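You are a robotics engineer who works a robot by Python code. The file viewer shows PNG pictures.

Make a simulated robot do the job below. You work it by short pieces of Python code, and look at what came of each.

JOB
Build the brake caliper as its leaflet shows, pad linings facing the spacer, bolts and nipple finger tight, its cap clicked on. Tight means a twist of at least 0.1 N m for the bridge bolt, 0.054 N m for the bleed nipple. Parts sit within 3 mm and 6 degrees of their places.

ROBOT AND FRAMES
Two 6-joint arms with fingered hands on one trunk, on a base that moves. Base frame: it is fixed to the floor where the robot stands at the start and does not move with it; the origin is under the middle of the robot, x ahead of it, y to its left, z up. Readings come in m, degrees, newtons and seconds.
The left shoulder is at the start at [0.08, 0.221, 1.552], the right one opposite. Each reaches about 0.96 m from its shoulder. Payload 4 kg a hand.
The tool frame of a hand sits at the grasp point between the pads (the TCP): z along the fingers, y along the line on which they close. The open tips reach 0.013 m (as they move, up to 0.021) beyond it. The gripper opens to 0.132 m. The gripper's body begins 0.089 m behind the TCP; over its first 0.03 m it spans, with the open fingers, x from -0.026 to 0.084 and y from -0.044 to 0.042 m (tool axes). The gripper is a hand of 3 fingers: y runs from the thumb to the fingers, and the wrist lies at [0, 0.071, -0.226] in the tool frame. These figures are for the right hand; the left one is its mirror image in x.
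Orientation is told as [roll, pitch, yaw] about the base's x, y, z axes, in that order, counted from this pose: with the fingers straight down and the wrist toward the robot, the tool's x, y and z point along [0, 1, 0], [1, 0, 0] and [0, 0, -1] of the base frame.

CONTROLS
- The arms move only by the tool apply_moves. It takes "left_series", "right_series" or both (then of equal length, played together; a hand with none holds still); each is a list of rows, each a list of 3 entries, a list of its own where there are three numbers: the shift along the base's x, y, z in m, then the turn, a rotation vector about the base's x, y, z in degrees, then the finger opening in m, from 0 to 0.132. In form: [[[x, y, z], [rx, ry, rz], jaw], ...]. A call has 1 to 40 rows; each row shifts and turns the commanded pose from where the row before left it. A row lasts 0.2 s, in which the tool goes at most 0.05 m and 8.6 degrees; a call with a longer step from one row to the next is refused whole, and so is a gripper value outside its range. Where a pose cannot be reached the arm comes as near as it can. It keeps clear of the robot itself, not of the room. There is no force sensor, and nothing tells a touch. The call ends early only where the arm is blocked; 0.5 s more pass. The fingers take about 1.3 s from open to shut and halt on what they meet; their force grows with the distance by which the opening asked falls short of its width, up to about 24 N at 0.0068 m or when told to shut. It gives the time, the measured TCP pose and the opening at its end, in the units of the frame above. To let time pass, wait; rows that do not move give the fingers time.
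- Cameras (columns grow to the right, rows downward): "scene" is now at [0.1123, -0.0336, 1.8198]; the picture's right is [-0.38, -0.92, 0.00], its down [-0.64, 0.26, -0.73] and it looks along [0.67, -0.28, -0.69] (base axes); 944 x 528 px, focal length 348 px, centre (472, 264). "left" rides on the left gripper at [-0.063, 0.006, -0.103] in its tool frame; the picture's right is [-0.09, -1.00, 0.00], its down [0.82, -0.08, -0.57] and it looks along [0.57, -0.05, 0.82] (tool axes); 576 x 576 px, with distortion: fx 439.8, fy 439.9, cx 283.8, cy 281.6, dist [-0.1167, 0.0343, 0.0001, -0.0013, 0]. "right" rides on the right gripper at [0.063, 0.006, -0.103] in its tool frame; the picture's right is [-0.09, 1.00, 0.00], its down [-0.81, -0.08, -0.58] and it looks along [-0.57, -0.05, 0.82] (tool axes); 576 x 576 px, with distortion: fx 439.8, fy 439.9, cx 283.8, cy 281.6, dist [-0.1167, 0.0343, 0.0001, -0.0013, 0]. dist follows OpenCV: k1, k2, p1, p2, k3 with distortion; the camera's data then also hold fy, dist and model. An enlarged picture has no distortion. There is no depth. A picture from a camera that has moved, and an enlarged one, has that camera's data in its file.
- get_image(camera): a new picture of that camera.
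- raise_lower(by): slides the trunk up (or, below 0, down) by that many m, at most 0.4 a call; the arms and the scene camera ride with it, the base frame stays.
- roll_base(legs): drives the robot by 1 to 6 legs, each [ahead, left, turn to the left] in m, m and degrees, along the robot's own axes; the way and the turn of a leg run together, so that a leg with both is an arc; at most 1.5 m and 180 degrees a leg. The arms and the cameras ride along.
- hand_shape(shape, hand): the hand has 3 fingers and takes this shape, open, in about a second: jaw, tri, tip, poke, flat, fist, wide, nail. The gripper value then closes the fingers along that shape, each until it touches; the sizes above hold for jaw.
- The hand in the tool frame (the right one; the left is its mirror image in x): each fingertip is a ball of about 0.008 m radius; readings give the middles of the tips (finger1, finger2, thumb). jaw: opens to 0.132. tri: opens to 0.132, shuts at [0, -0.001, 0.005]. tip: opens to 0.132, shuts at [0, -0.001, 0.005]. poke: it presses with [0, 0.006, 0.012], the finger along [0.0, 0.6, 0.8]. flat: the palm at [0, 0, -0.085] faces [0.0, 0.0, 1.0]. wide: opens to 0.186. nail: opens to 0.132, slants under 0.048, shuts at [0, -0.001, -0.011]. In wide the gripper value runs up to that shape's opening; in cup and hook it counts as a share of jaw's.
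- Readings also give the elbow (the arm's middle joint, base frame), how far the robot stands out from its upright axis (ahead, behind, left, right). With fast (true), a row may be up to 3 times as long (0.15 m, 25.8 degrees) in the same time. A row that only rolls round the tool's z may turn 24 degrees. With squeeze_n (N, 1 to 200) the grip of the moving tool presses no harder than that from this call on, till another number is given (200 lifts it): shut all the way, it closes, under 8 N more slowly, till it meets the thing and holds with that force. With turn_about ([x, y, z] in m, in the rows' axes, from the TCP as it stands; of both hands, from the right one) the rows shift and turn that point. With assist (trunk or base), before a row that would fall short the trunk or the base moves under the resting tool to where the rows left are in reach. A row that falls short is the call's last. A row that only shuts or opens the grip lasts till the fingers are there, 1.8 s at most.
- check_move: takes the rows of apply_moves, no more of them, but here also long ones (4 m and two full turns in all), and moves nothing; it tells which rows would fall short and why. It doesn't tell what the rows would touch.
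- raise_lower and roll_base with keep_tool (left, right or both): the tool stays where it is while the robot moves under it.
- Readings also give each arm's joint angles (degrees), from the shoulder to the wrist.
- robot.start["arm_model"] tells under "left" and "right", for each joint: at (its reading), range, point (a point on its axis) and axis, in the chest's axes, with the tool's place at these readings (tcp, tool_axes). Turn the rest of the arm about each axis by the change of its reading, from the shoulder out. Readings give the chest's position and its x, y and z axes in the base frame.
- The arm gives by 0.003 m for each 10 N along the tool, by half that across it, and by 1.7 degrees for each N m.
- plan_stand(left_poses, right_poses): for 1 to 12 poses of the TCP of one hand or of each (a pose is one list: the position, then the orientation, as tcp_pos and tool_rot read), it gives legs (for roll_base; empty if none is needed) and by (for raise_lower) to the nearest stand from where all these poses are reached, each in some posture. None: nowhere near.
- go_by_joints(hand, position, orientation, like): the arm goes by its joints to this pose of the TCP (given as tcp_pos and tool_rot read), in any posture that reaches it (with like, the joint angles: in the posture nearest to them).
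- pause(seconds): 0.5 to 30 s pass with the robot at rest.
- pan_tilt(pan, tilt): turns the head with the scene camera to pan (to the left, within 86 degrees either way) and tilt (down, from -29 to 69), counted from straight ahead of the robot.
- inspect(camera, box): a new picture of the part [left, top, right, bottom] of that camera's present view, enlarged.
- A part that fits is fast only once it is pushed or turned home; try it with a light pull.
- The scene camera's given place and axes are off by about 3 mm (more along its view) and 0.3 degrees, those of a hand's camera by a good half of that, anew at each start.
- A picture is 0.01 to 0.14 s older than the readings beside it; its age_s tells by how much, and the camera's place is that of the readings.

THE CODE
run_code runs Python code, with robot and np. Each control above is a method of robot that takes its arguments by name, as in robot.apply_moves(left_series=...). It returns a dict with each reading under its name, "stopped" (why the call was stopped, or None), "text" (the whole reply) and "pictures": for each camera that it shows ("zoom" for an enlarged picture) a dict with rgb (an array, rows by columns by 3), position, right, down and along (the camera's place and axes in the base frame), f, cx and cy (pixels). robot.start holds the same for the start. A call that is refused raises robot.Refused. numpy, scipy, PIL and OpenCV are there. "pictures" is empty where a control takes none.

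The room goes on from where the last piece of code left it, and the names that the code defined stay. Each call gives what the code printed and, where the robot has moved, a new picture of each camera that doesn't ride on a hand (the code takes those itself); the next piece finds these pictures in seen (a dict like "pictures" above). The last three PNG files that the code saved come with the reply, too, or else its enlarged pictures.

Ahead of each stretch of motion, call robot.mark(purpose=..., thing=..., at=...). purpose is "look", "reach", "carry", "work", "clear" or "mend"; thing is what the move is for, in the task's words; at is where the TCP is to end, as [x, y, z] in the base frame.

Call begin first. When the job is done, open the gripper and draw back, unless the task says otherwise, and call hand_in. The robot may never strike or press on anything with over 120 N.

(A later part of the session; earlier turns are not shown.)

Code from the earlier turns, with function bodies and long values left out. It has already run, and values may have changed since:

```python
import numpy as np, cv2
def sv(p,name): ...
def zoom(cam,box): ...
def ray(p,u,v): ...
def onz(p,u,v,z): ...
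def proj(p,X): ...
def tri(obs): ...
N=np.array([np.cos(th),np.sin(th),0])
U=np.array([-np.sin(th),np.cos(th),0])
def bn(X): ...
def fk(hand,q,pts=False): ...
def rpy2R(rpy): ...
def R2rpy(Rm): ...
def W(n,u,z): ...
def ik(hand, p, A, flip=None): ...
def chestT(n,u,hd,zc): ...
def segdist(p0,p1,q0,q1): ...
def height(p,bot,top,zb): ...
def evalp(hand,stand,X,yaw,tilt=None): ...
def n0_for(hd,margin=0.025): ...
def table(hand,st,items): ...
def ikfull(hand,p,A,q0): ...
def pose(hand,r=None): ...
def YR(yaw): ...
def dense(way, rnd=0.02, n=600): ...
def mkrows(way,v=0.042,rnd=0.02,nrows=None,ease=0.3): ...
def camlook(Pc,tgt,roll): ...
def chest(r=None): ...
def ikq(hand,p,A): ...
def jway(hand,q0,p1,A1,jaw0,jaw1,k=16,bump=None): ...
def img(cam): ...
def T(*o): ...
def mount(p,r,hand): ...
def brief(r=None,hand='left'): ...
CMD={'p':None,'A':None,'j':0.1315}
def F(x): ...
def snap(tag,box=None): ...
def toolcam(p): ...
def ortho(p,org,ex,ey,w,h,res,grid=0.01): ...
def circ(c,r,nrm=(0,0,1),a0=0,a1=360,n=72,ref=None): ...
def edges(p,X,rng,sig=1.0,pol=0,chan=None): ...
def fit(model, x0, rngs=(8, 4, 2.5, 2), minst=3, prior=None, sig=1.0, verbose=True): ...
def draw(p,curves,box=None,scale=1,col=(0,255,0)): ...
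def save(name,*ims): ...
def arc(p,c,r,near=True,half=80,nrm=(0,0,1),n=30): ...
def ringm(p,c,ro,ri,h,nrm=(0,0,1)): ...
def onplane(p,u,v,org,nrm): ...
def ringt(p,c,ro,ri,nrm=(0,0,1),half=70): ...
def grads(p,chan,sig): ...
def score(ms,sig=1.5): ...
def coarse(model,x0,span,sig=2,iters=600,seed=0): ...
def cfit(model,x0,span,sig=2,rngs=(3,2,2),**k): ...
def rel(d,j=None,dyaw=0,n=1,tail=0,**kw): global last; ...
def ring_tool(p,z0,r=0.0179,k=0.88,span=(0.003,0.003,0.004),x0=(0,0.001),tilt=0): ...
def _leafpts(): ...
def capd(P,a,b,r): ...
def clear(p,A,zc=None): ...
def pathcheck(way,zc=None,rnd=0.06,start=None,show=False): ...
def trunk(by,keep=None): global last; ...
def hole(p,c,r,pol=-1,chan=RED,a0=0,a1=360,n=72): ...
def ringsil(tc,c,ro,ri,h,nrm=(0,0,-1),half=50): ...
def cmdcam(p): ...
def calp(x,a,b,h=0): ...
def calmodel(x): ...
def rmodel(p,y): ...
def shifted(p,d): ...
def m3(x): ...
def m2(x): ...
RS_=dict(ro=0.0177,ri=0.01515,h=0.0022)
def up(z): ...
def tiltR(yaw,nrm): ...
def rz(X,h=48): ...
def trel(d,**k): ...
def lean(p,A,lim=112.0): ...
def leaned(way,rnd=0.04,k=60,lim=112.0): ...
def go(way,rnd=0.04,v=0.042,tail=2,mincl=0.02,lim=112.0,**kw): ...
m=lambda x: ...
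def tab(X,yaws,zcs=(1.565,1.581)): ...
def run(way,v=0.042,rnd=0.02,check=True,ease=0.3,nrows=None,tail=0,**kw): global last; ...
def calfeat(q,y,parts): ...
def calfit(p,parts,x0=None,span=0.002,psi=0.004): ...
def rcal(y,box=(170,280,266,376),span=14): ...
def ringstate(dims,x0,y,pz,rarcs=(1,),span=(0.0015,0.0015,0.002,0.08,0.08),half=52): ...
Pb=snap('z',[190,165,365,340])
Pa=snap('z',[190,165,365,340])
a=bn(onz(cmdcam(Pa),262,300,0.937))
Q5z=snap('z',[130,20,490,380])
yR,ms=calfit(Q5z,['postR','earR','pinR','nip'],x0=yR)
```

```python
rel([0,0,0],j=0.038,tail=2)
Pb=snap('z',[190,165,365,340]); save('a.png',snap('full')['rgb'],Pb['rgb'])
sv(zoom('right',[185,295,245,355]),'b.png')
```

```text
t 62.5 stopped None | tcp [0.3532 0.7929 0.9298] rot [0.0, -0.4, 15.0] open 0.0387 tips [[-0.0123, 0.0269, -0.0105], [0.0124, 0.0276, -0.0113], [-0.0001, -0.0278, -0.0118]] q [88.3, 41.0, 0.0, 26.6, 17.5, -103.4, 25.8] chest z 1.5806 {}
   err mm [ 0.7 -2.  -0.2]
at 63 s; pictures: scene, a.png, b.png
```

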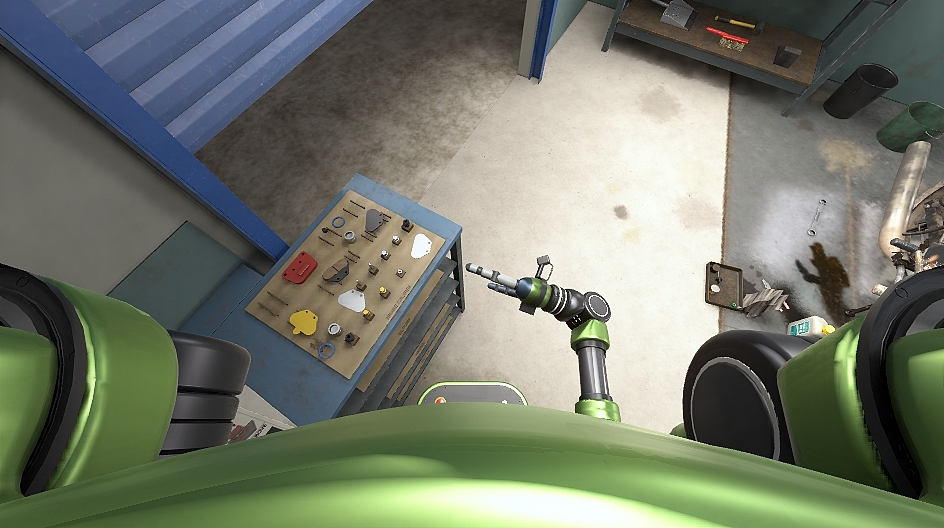

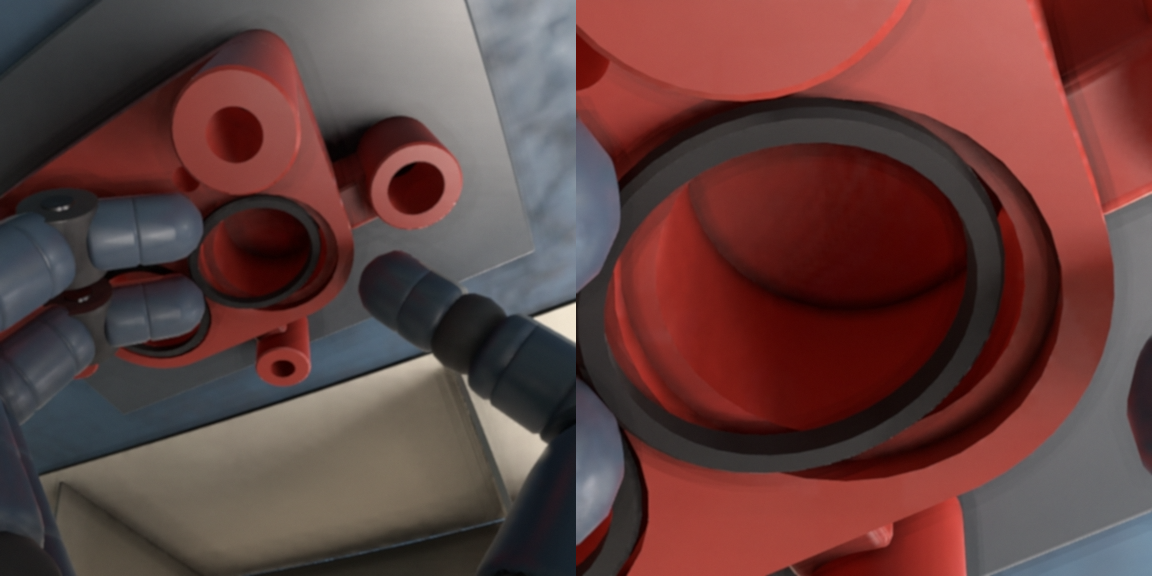

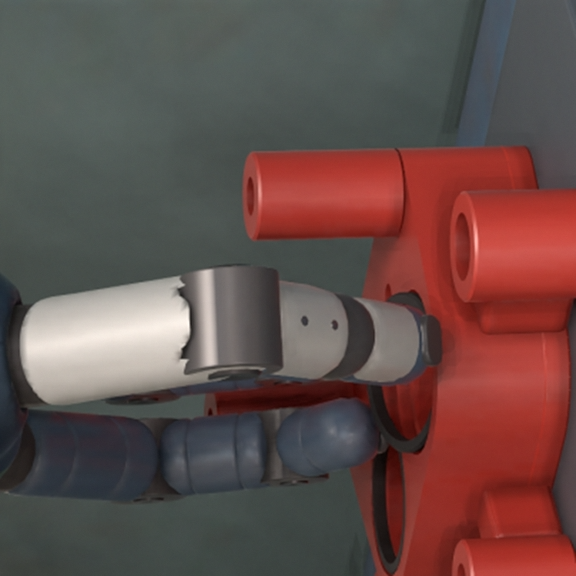

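```python
Pb=snap('z',[170,160,350,340])
a=bn(onz(cmdcam(Pb),272,290,0.936))
Q5z=snap('z',[130,20,490,380]); yR,ms=calfit(Q5z,['postR','earR','nip',('R',20,130)],x0=yR); print(yR)
x=ringstate(RS_,[*a,-0.12,-0.16],yR,Pb,span=(0.002,0.002,0.003,0.1,0.1),half=66)
sv(snap('z',[140,180,290,330]),'a.png')
```

```text
fit med px 0.49, inliers 90/129
[ 0.356   0.8183  0.9337 -0.0054]
  fit med px 0.72, inliers 98/150
  fit med px 0.47, inliers 102/184
shift [0.1678 7.9686] ring [ 0.3587  0.8007  0.9355 -0.171  -0.1705] boreL [0.3561 0.8387 0.9337] boreR [0.3559 0.798  0.9337]
at 63 s; pictures: b.png, a.png
```

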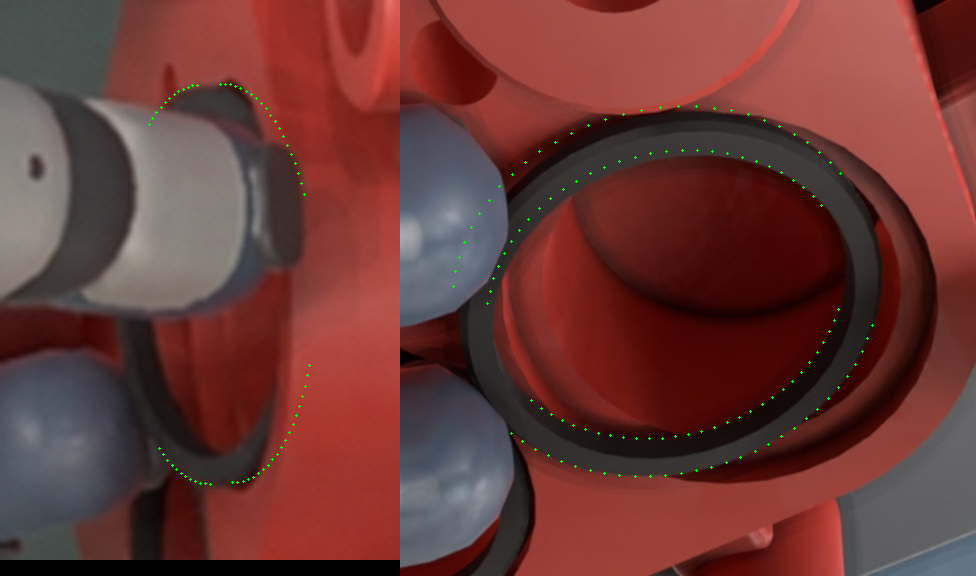

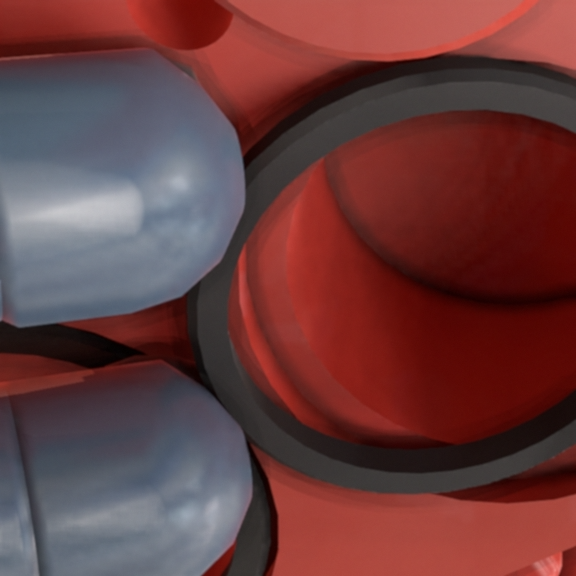

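```python
rel([0,0,0],j=0.046,tail=2)
Pb=snap('z',[150,160,350,360]); save('a.png',snap('full')['rgb'],Pb['rgb'])
sv(zoom('right',[185,295,245,355]),'b.png')
```

```text
t 63.6 stopped None | tcp [0.3532 0.7929 0.9298] rot [0.0, -0.4, 15.0] open 0.0462 tips [[-0.0122, 0.0308, -0.0119], [0.0119, 0.0313, -0.0107], [0.0, -0.0321, -0.0122]] q [88.3, 41.0, 0.0, 26.6, 17.5, -103.4, 25.8] chest z 1.5806 {}
   err mm [ 0.7 -2.  -0.2]
at 64 s; pictures: scene, a.png, b.png
```

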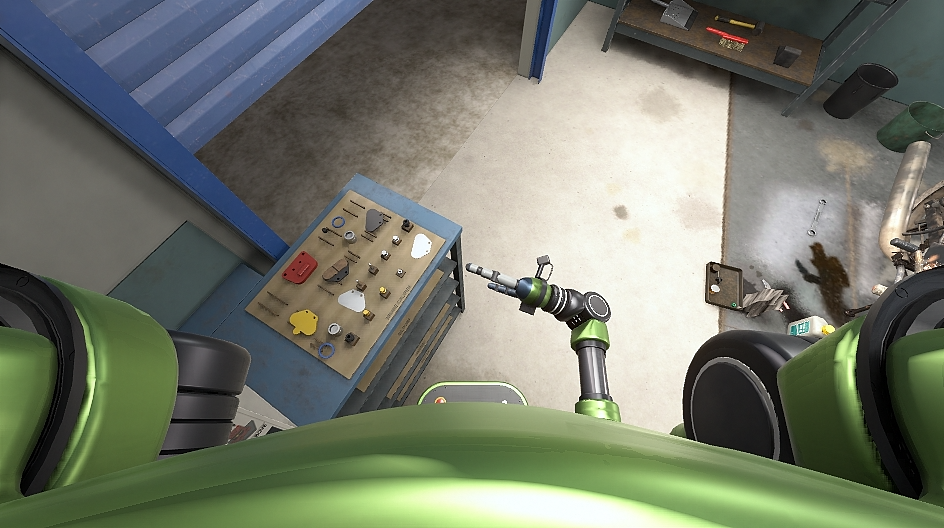

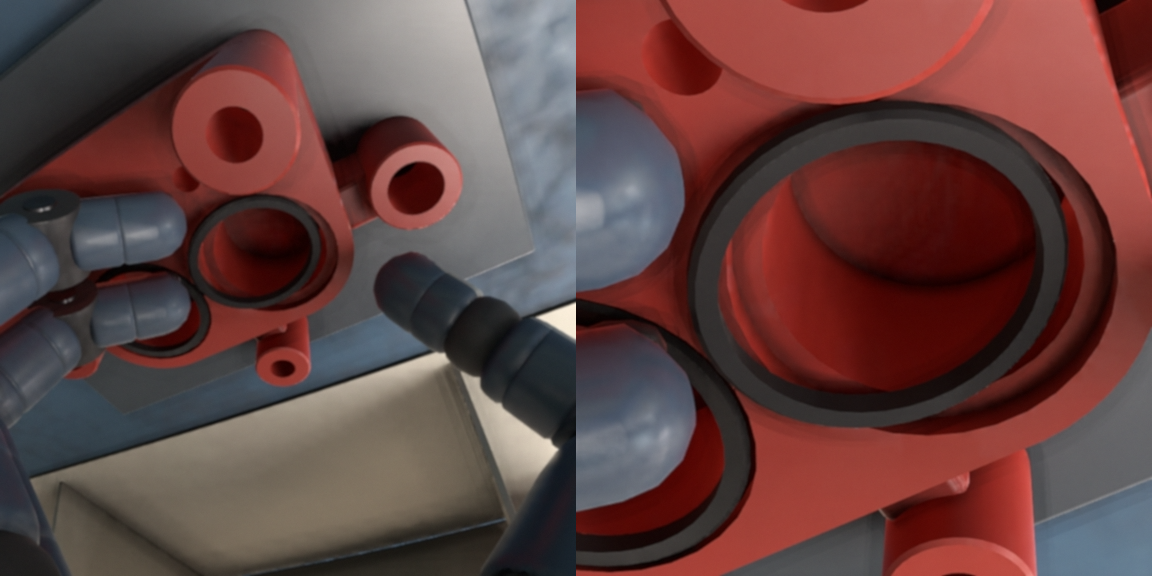

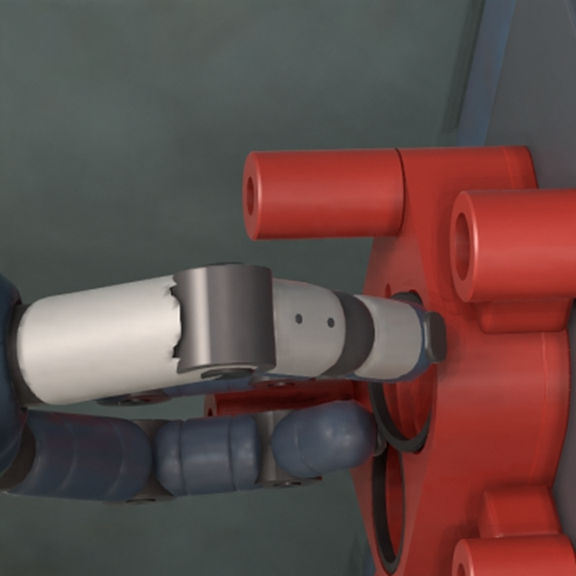

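```python
p0=CMD['p'].copy(); A=CMD['A']
p1=p0+A@np.array([0.0009,-0.008,0]); 
robot.mark(purpose='mend',thing='piston seal (second)',at=F(p1))
run([(p0+[0,0,0.009],A,0.046),(p1+[0,0,0.009],A,0.046),(p1+[0,0,0.0012],A,0.046)],v=0.006,rnd=0.003,tail=3)
Pb=snap('z',[150,160,350,360]); save('a.png',snap('full')['rgb'],Pb['rgb'])
sv(zoom('right',[185,295,245,355]),'b.png')
```

```text
t 65.5 stopped None | tcp [0.3482 0.7877 0.9318] rot [0.2, 0.2, 14.9] open 0.0461 tips [[-0.0122, 0.0308, -0.0119], [0.0119, 0.0313, -0.0107], [0.0, -0.0321, -0.0122]] q [88.0, 38.3, 0.0, 31.8, 17.9, -106.2, 27.0] chest z 1.5806 {}
   err mm (n,u,z) [ 1.  -1.1  0.6] rows 9
at 66 s; pictures: scene, a.png, b.png
```

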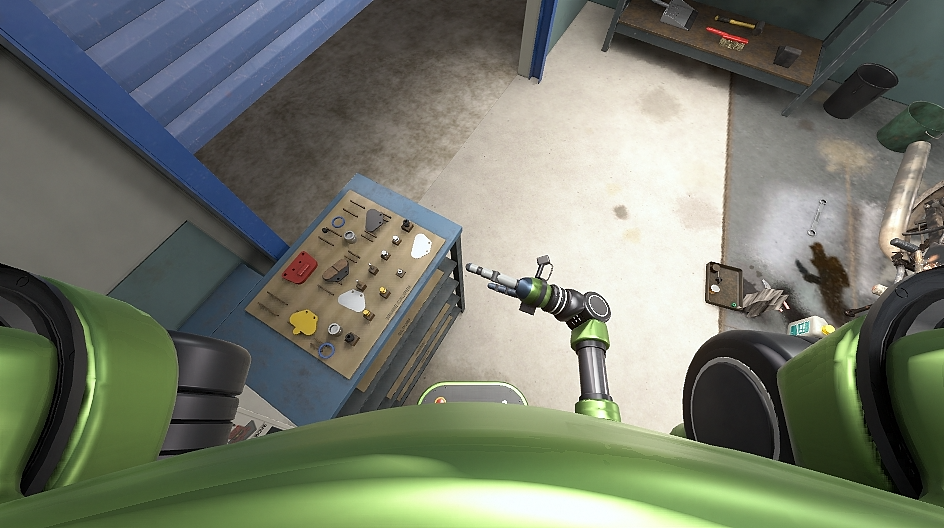

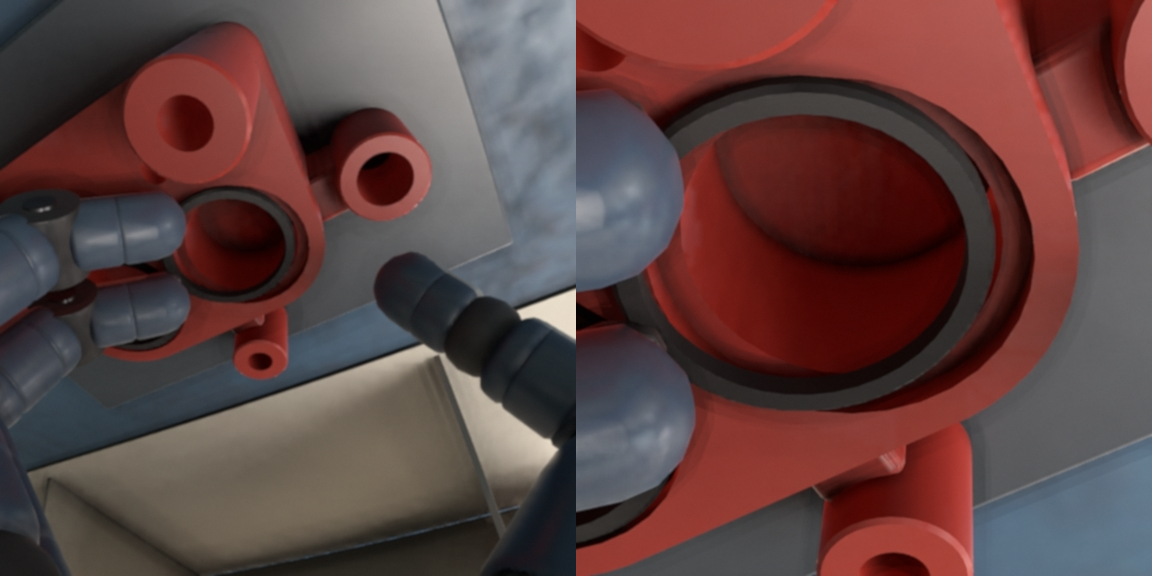

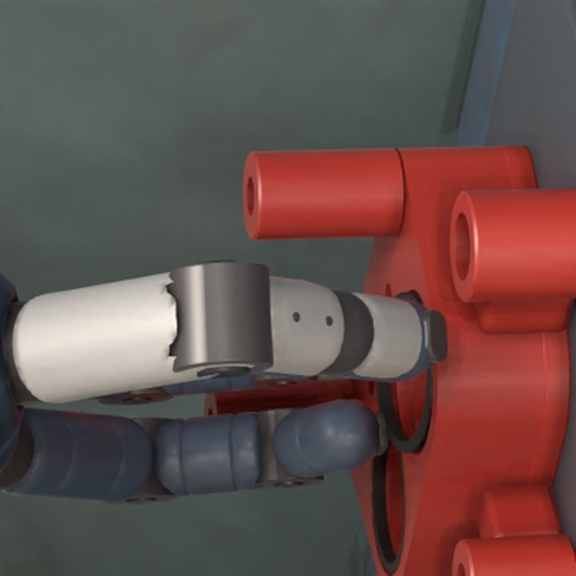

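```python
Pb=snap('z',[140,150,320,330]); Q5z=snap('z',[100,20,460,400])
yR,ms=calfit(Q5z,['postR','earR','nip',('R',20,130)],x0=yR); print(yR)
a=bn(onz(cmdcam(Pb),285,300,0.936))
x=ringstate(RS_,[*a,-0.07,-0.08],yR,Pb,span=(0.002,0.002,0.003,0.1,0.1),half=55)
```

```text
fit med px 0.49, inliers 90/129
[ 0.3551  0.8178  0.9337 -0.0047]
  fit med px 0.72, inliers 106/150
  fit med px 0.28, inliers 133/184
shift [-0.356   7.4035] ring [ 0.3573  0.7996  0.9358 -0.1004 -0.0855] boreL [0.3552 0.8381 0.9337] boreR [0.355  0.7974 0.9337]
at 66 s; pictures: b.png
```

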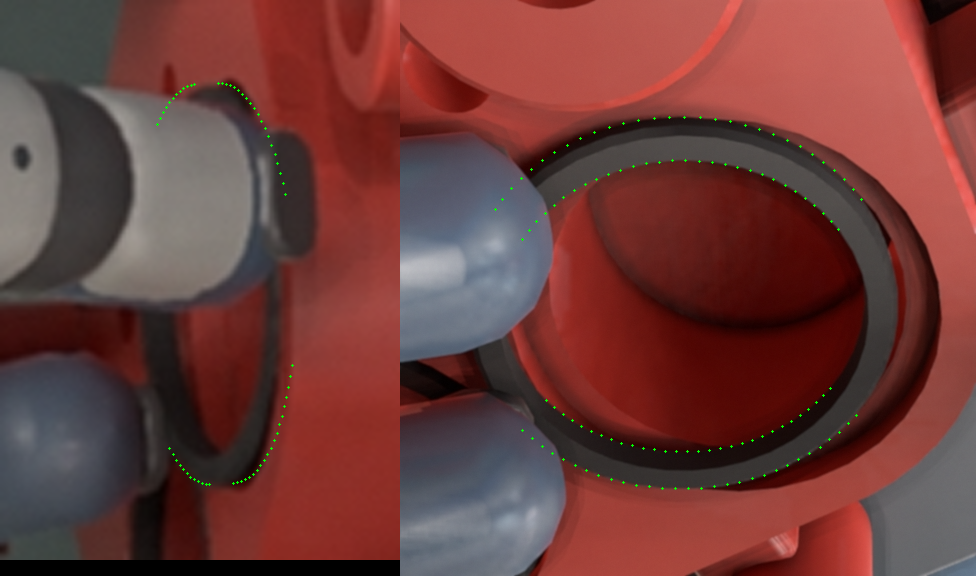

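```python
rel([-0.0025,-0.0024,0],n=3,tail=3)
Pb=snap('z',[140,150,320,330]); save('a.png',snap('full')['rgb'],Pb['rgb'])
sv(zoom('right',[185,295,245,355]),'b.png')
```

```text
t 67.1 stopped None | tcp [0.3443 0.7863 0.9315] rot [0.2, 0.2, 14.9] open 0.0461 tips [[-0.0122, 0.0308, -0.0119], [0.0119, 0.0313, -0.0107], [0.0, -0.0321, -0.0122]] q [87.9, 36.7, 0.0, 34.7, 18.1, -107.4, 27.5] chest z 1.5806 {}
   err mm [-0.4 -0.1  0.3]
at 67 s; pictures: scene, a.png, b.png
```

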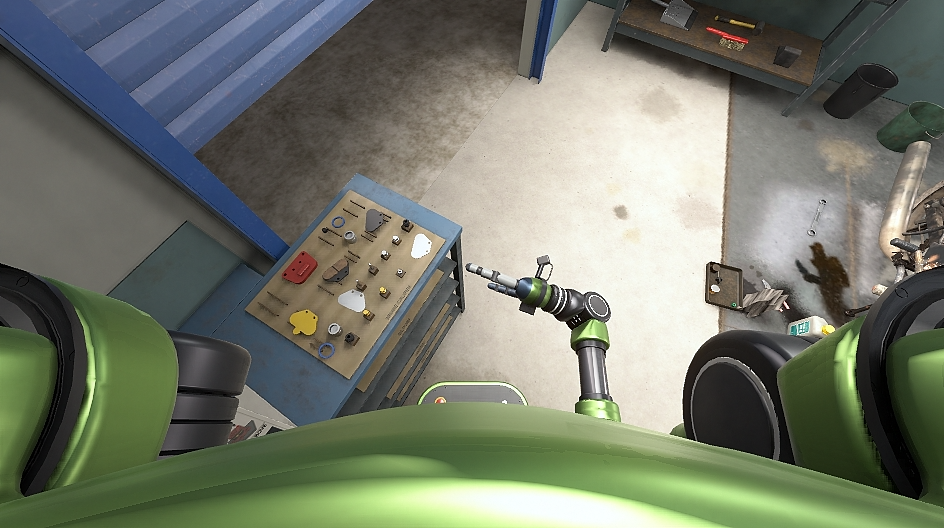

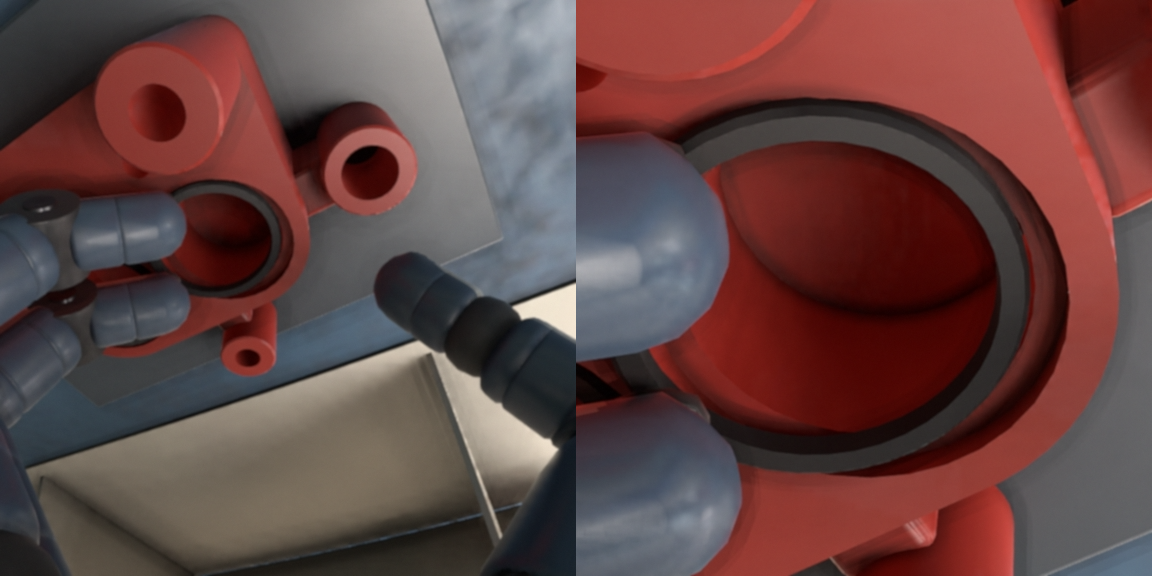

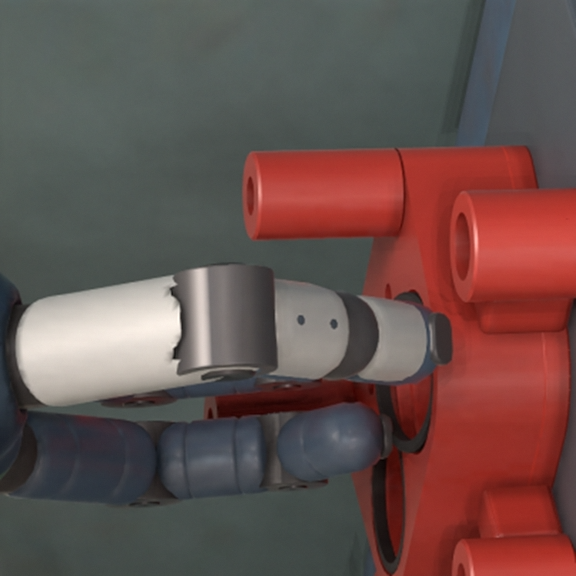

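```python
rel([0,0,-0.0023],n=2,tail=3)
Pb=snap('z',[130,150,310,330]); Q5z=snap('z',[90,20,450,400])
yR,ms=calfit(Q5z,['postR','earR','nip',('R',20,130)],x0=yR); print(yR)
a=bn(onz(cmdcam(Pb),285,300,0.936))
x=ringstate(RS_,[*a,-0.04,-0.04],yR,Pb,span=(0.002,0.002,0.003,0.1,0.1),half=45)
save('a.png',Pb['rgb'],zoom('right',[185,295,245,355])['rgb'])
```

```text
t 68.1 stopped None | tcp [0.3449 0.7871 0.9288] rot [0.2, 0.1, 14.9] open 0.0461 tips [[-0.0122, 0.0308, -0.0119], [0.0119, 0.0313, -0.0107], [0.0, -0.0321, -0.0122]] q [87.9, 37.2, 0.0, 33.6, 18.1, -106.7, 27.4] chest z 1.5807 {}
   err mm [ 0.2  0.7 -0.1]
  fit med px 0.47, inliers 92/129
[ 0.3554  0.8181  0.9328 -0.0054]
  fit med px 0.70, inliers 105/150
  fit med px 0.28, inliers 127/184
shift [-2.7459  7.3175] ring [ 0.3574  0.7996  0.9355 -0.0145  0.0157] boreL [0.3555 0.8385 0.9328] boreR [0.3553 0.7978 0.9328]
at 68 s; pictures: scene, b.png, a.png
```

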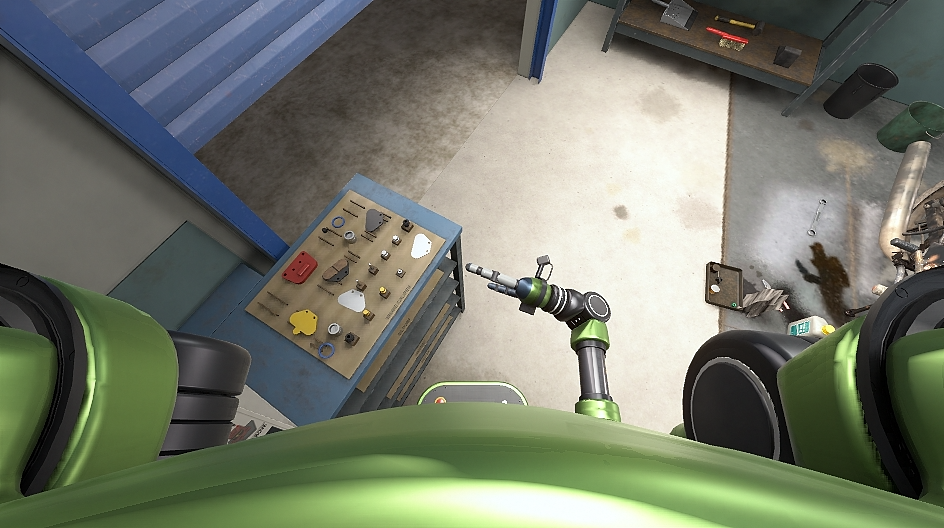

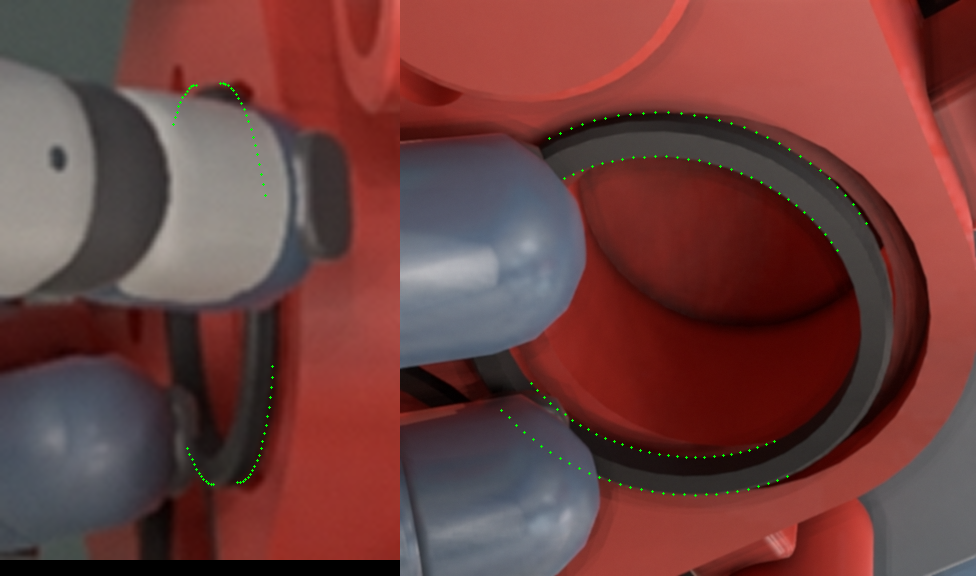

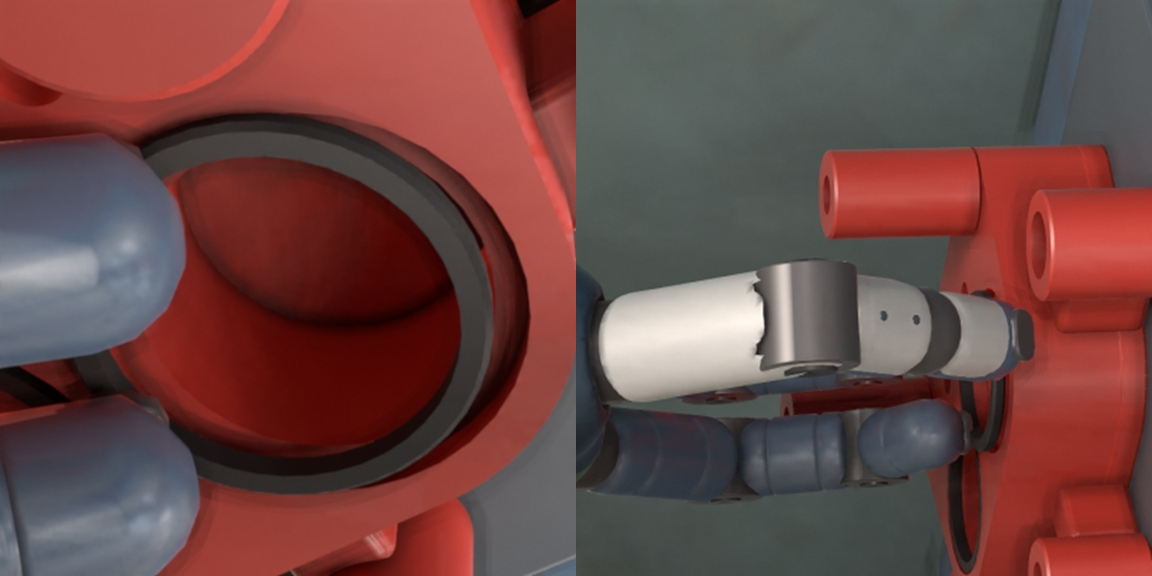

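```python
rel([-0.0024,-0.0021,0],n=3,tail=3)
Pb=snap('z',[120,150,300,330])
save('a.png',Pb['rgb'],zoom('right',[185,295,245,355])['rgb'])
```

```text
t 69.4 stopped None | tcp [0.344  0.7835 0.9299] rot [0.1, 0.0, 15.1] open 0.0458 tips [[-0.0122, 0.0308, -0.0119], [0.0119, 0.0313, -0.0107], [0.0, -0.0321, -0.0122]] q [87.8, 35.9, 0.0, 35.9, 18.2, -107.5, 27.7] chest z 1.5807 {}
   err mm [ 1.7 -0.8  1. ]
at 69 s; pictures: scene, a.png
```

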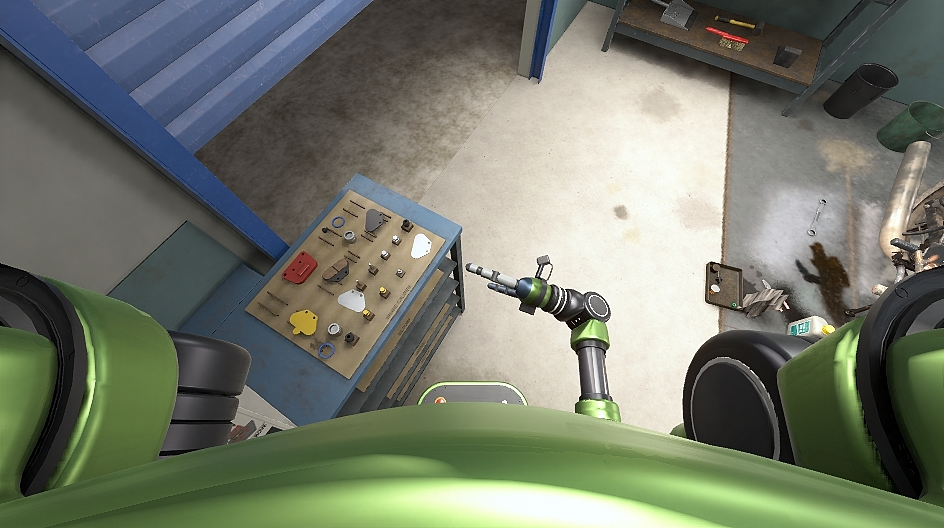

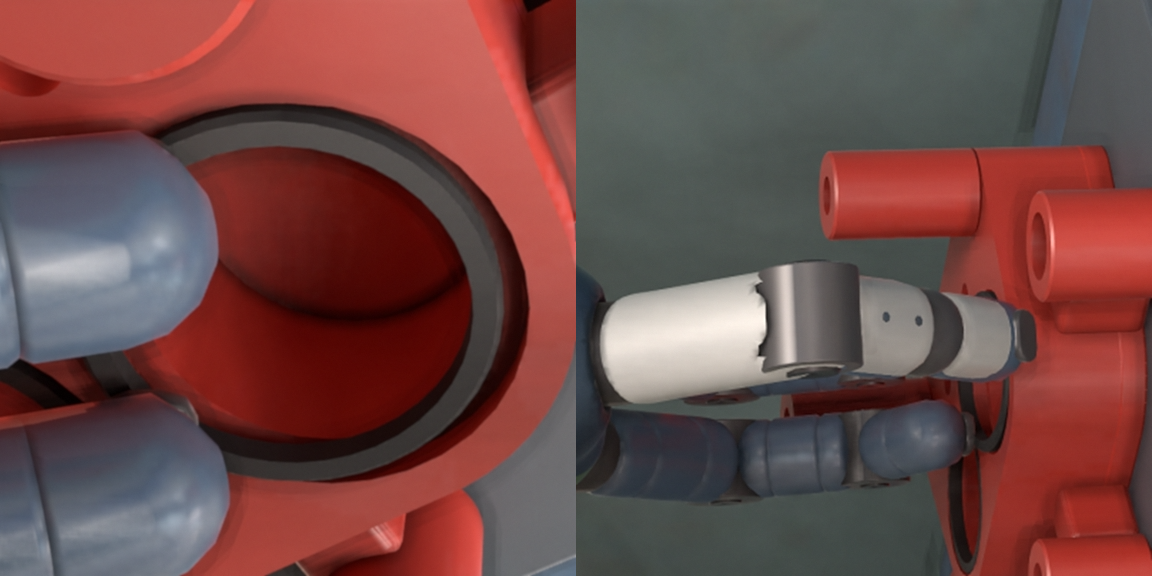

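```python
Q5z=snap('z',[80,20,440,400])
yR,ms=calfit(Q5z,['postR','earR','nip',('R',20,130)],x0=yR); print(yR)
a=bn(onz(cmdcam(Pb),290,295,0.936))
x=ringstate(RS_,[*a,-0.02,-0.02],yR,Pb,span=(0.002,0.002,0.002,0.08,0.08),half=38)
```

```text
fit med px 0.48, inliers 91/129
[ 0.3551  0.8181  0.9325 -0.0035]
  fit med px 0.74, inliers 109/150
  fit med px 0.29, inliers 135/184
shift [-3.5653  7.008 ] ring [ 0.3564  0.7987  0.9343 -0.0759 -0.0535] boreL [0.3552 0.8384 0.9325] boreR [0.355  0.7977 0.9325]
at 69 s; pictures: b.png
```

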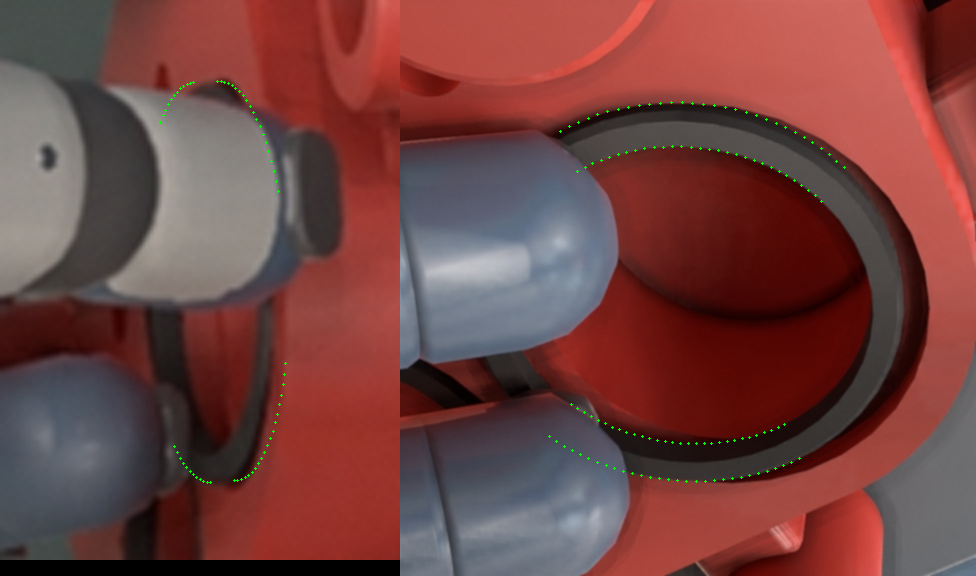

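```python
p0=CMD['p'].copy(); A=CMD['A']; yv=A[:,1]
pa=p0+yv*0.0117; pa[2]=0.9288; pb=p0+yv*0.0060; pb[2]=0.9288
run([(p0+[0,0,0.006],A,0.046),(pa+[0,0,0.006],A,0.046),(pa,A,0.046),(pb,A,0.046)],v=0.005,rnd=0.002,tail=3)
Pb=snap('z',[140,150,340,350])
save('a.png',Pb['rgb'],zoom('right',[185,295,245,355])['rgb'])
```

```text
t 71.7 stopped None | tcp [0.3461 0.7876 0.9296] rot [0.2, 0.0, 15.1] open 0.0459 tips [[-0.0122, 0.0308, -0.0119], [0.0119, 0.0313, -0.0107], [0.0, -0.0321, -0.0122]] q [88.1, 37.9, 0.0, 32.1, 17.9, -106.0, 26.9] chest z 1.5806 {}
   err mm (n,u,z) [ 0.4 -1.6  0.8] rows 11
at 72 s; pictures: scene, a.png
```

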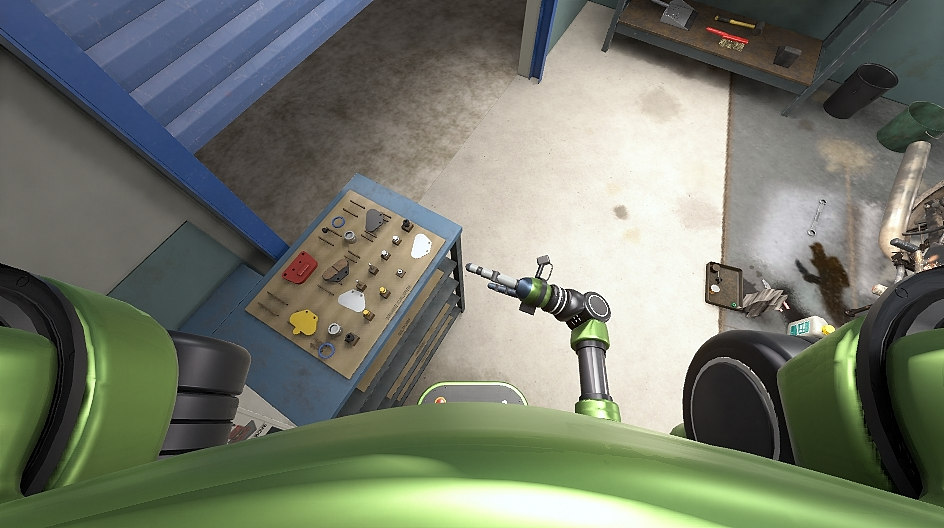

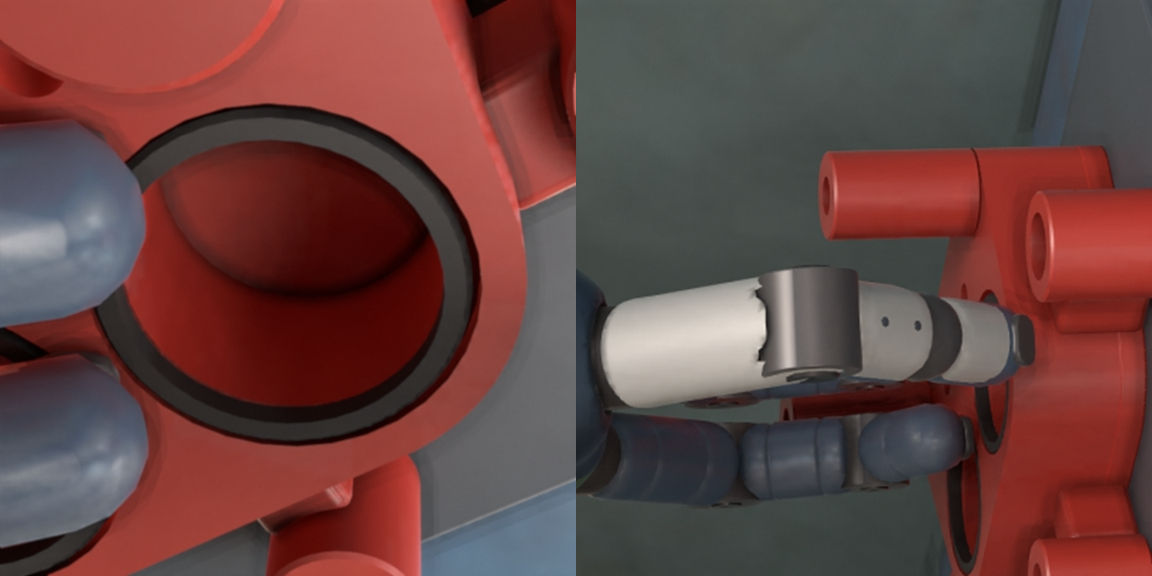

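```python
ZS=zoom('scene',[290,300,370,370]); 
robot.mark(purpose='reach',thing='piston',at=F(W(0.122,0.459,0.918)))
way=[(up(0.99),CMD['A'],0.046),(W(0.31,0.58,1.01),YR(25),0.046),(W(0.15,0.465,1.0),YR(25),0.046),(W(0.122,0.459,0.965),YR(25),0.046)]
ok=go(way,rnd=0.04,tail=0)
if ok:
    last=robot.hand_shape(shape='jaw',hand='left'); CMD['j']=0.132; brief()
    P1=snap('pist1 hover'); P1z=snap('z',[170,90,390,310]); save('a.png',P1['rgb'],P1z['rgb'])
    Rz=rz(W(0.122,0.459,0.905)); sv(Rz,'b.png')
```

```text
max lean 16.3, at end 0.0
path: clearance 0.025  wrist 112  reach 0.704  q1 88
t 76.5 stopped None | tcp [0.1217 0.4585 0.9654] rot [0.1, 0.1, 25.1] open 0.0459 tips [[-0.0122, 0.0308, -0.0119], [0.0119, 0.0313, -0.0107], [0.0, -0.0321, -0.0122]] q [48.3, -16.5, 0.0, 109.5, 39.7, -100.5, 82.3] chest z 1.5804 {}
   err mm (n,u,z) [-0.3 -0.5  0.4] rows 18
t 77.4 stopped None | tcp [0.1219 0.4585 0.9653] rot [0.1, 0.0, 25.1] open 0.1287 tips [[-0.0124, 0.0708, 0.0064], [0.0123, 0.0708, 0.0058], [-0.0005, -0.0744, 0.0043]] q [48.3, -16.4, 0.0, 109.5, 39.7, -100.5, 82.3] chest z 1.5804 {}
at 77 s; pictures: scene, a.png, b.png
```

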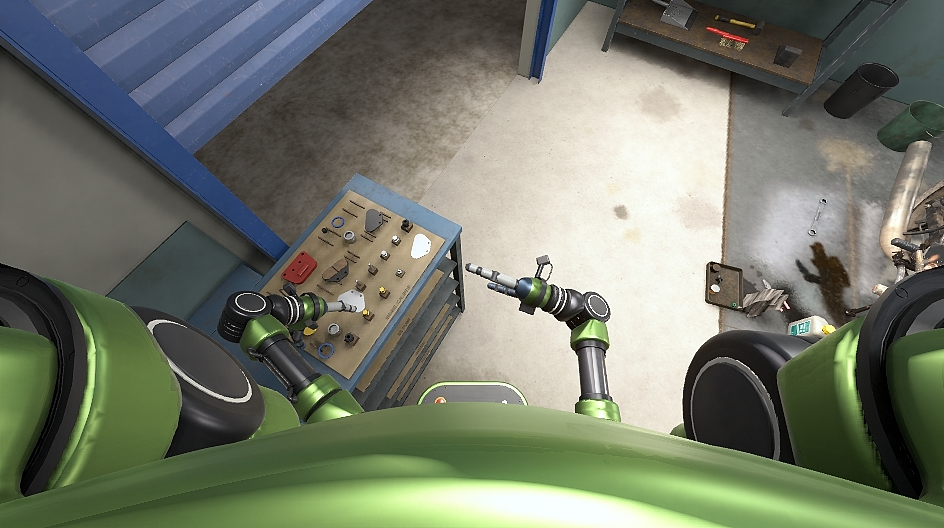

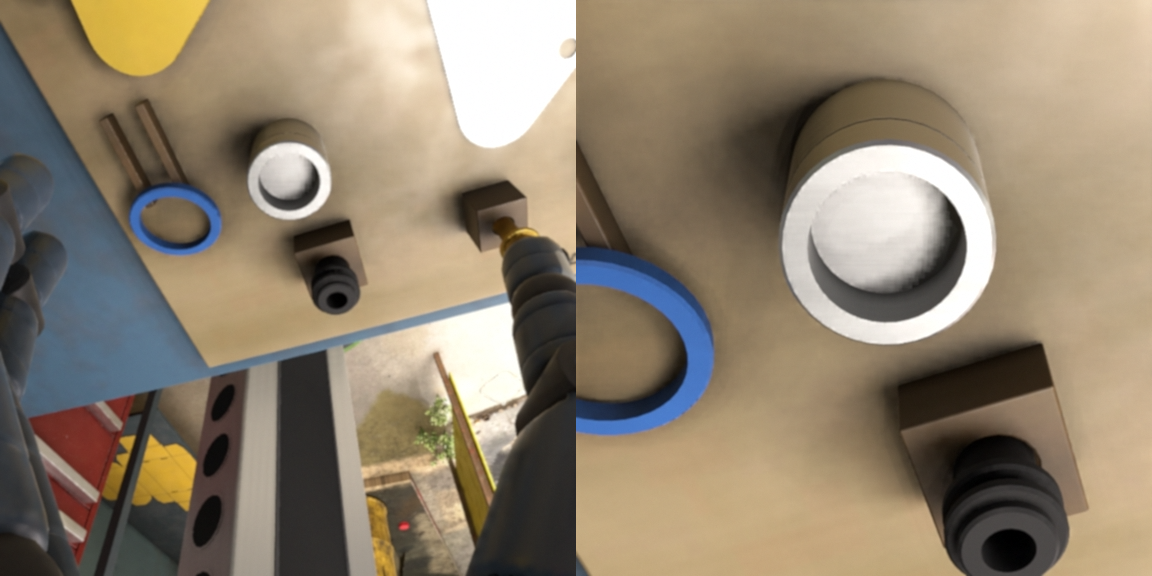

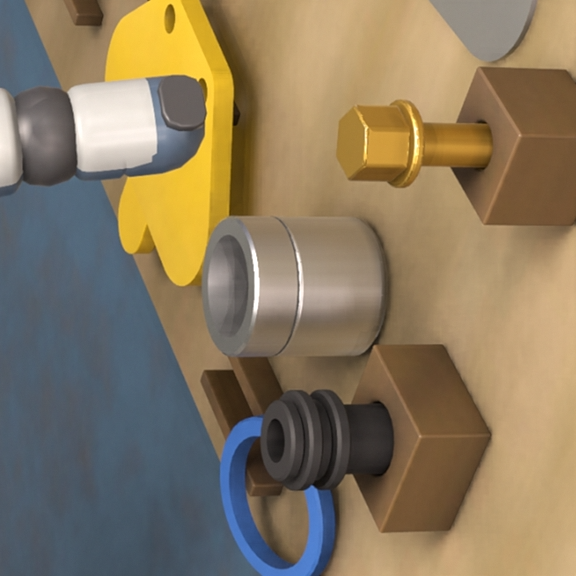

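```python
CP=np.array([-0.0602,0.0055,-0.1026]); YC=np.array([0.3532,0.8189,0.9336,-0.005]); y7=YC.copy()
def sides(p,c,r,h0,h1,ax=(0,0,1),n=15):
    ax=np.array(ax,float)/np.linalg.norm(ax); d=np.array(p['position'])-c; d=d-ax*(d@ax); L=np.linalg.norm(d); d/=L; s=np.cross(ax,d); k=r/L
    return [(p,c+r*(k*d+sg*np.sqrt(1-k*k)*s)+np.linspace(h0,h1,n)[:,None]*ax) for sg in (1,-1)]
ql=cmdcam(P1z)
def m(x):
    c=W(*x[:3]); R_=shifted(Rz,x[6:8])
    return [(ql,arc(ql,c,x[3]-0.0003,False,85,n=40)),(ql,circ(c,x[4],n=50))]+sides(R_,c,x[3],-0.003,-x[5]+0.003)+[(R_,circ(c,x[4],n=40)),(R_,arc(R_,c-[0,0,x[5]-0.0005],x[3],True,70))]
a=bn(onz(ql,312,243,0.92)); print(a)
x=cfit(m,[*a,0.015,0.011,0.031,0,0],[0.002,0.002,0,0.001,0.001,0.003,20,20],sig=1.5); print(x)
save('a.png',draw(ql,[a[1] for a in m(x)[:2]]),draw(shifted(Rz,x[6:8]),[a[1] for a in m(x)[2:]]))
XP=x
```

```text
[0.1215 0.4569 0.92  ]
  fit med px 0.25, inliers 159/190
[ 0.1207  0.4574  0.92    0.0149  0.0111  0.0313 -3.1058 -4.3885]
at 77 s; pictures: a.png
```

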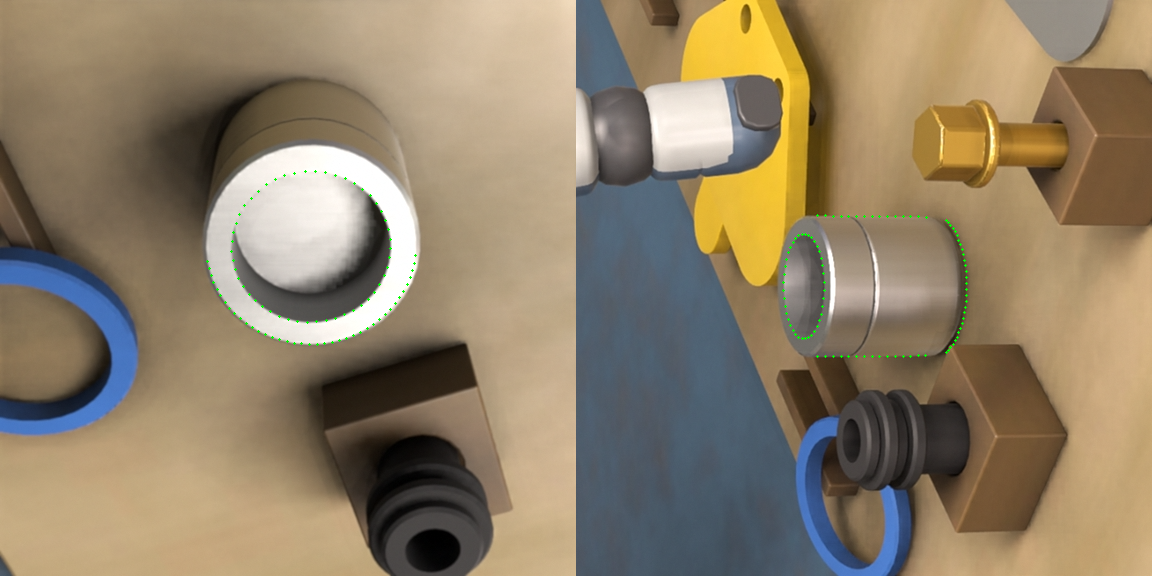

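```python
A=YR(25); pc=W(*XP[:3]); tg=pc-A@np.array([0,0.0012,0]); tg[2]=0.920
run([(tg+[0,0,0.028],A,0.06),(tg+[0,0,0.015],A,0.042),(tg,A,0.042)],nrows=8,tail=2,rnd=0.005)
P2=snap('full'); P2z=snap('z',[170,140,400,370])
def pistop(tc,c,nrm=(0,0,-1),half=60): return [(tc,arc(tc,c,0.0146,False,half,nrm,n=30)),(tc,circ(c,0.0111,nrm,n=50,ref=[1,0,0]))]
tc=toolcam(P2z); m=lambda x: pistop(tc,np.array(x[:3]))
x=cfit(m,[0,0.0012,0],[0.003,0.003,0.003]); print(x)
save('a.png',P2['rgb'],draw(tc,[a[1] for a in m(x)]))
```

```text
t 79.8 stopped None | tcp [0.1195 0.4561 0.9196] rot [0.1, 0.0, 25.1] open 0.0409 tips [[-0.0119, 0.028, 0.0059], [0.012, 0.0277, 0.0044], [-0.0002, -0.0271, 0.004]] q [47.8, -15.7, 0.0, 101.3, 39.1, -94.4, 77.9] chest z 1.5804 {}
   err mm (n,u,z) [-0.7 -0.3 -0.4] rows 10
  fit med px 0.26, inliers 73/80
[-0.0001  0.0004 -0.0009]
at 80 s; pictures: scene, a.png
```

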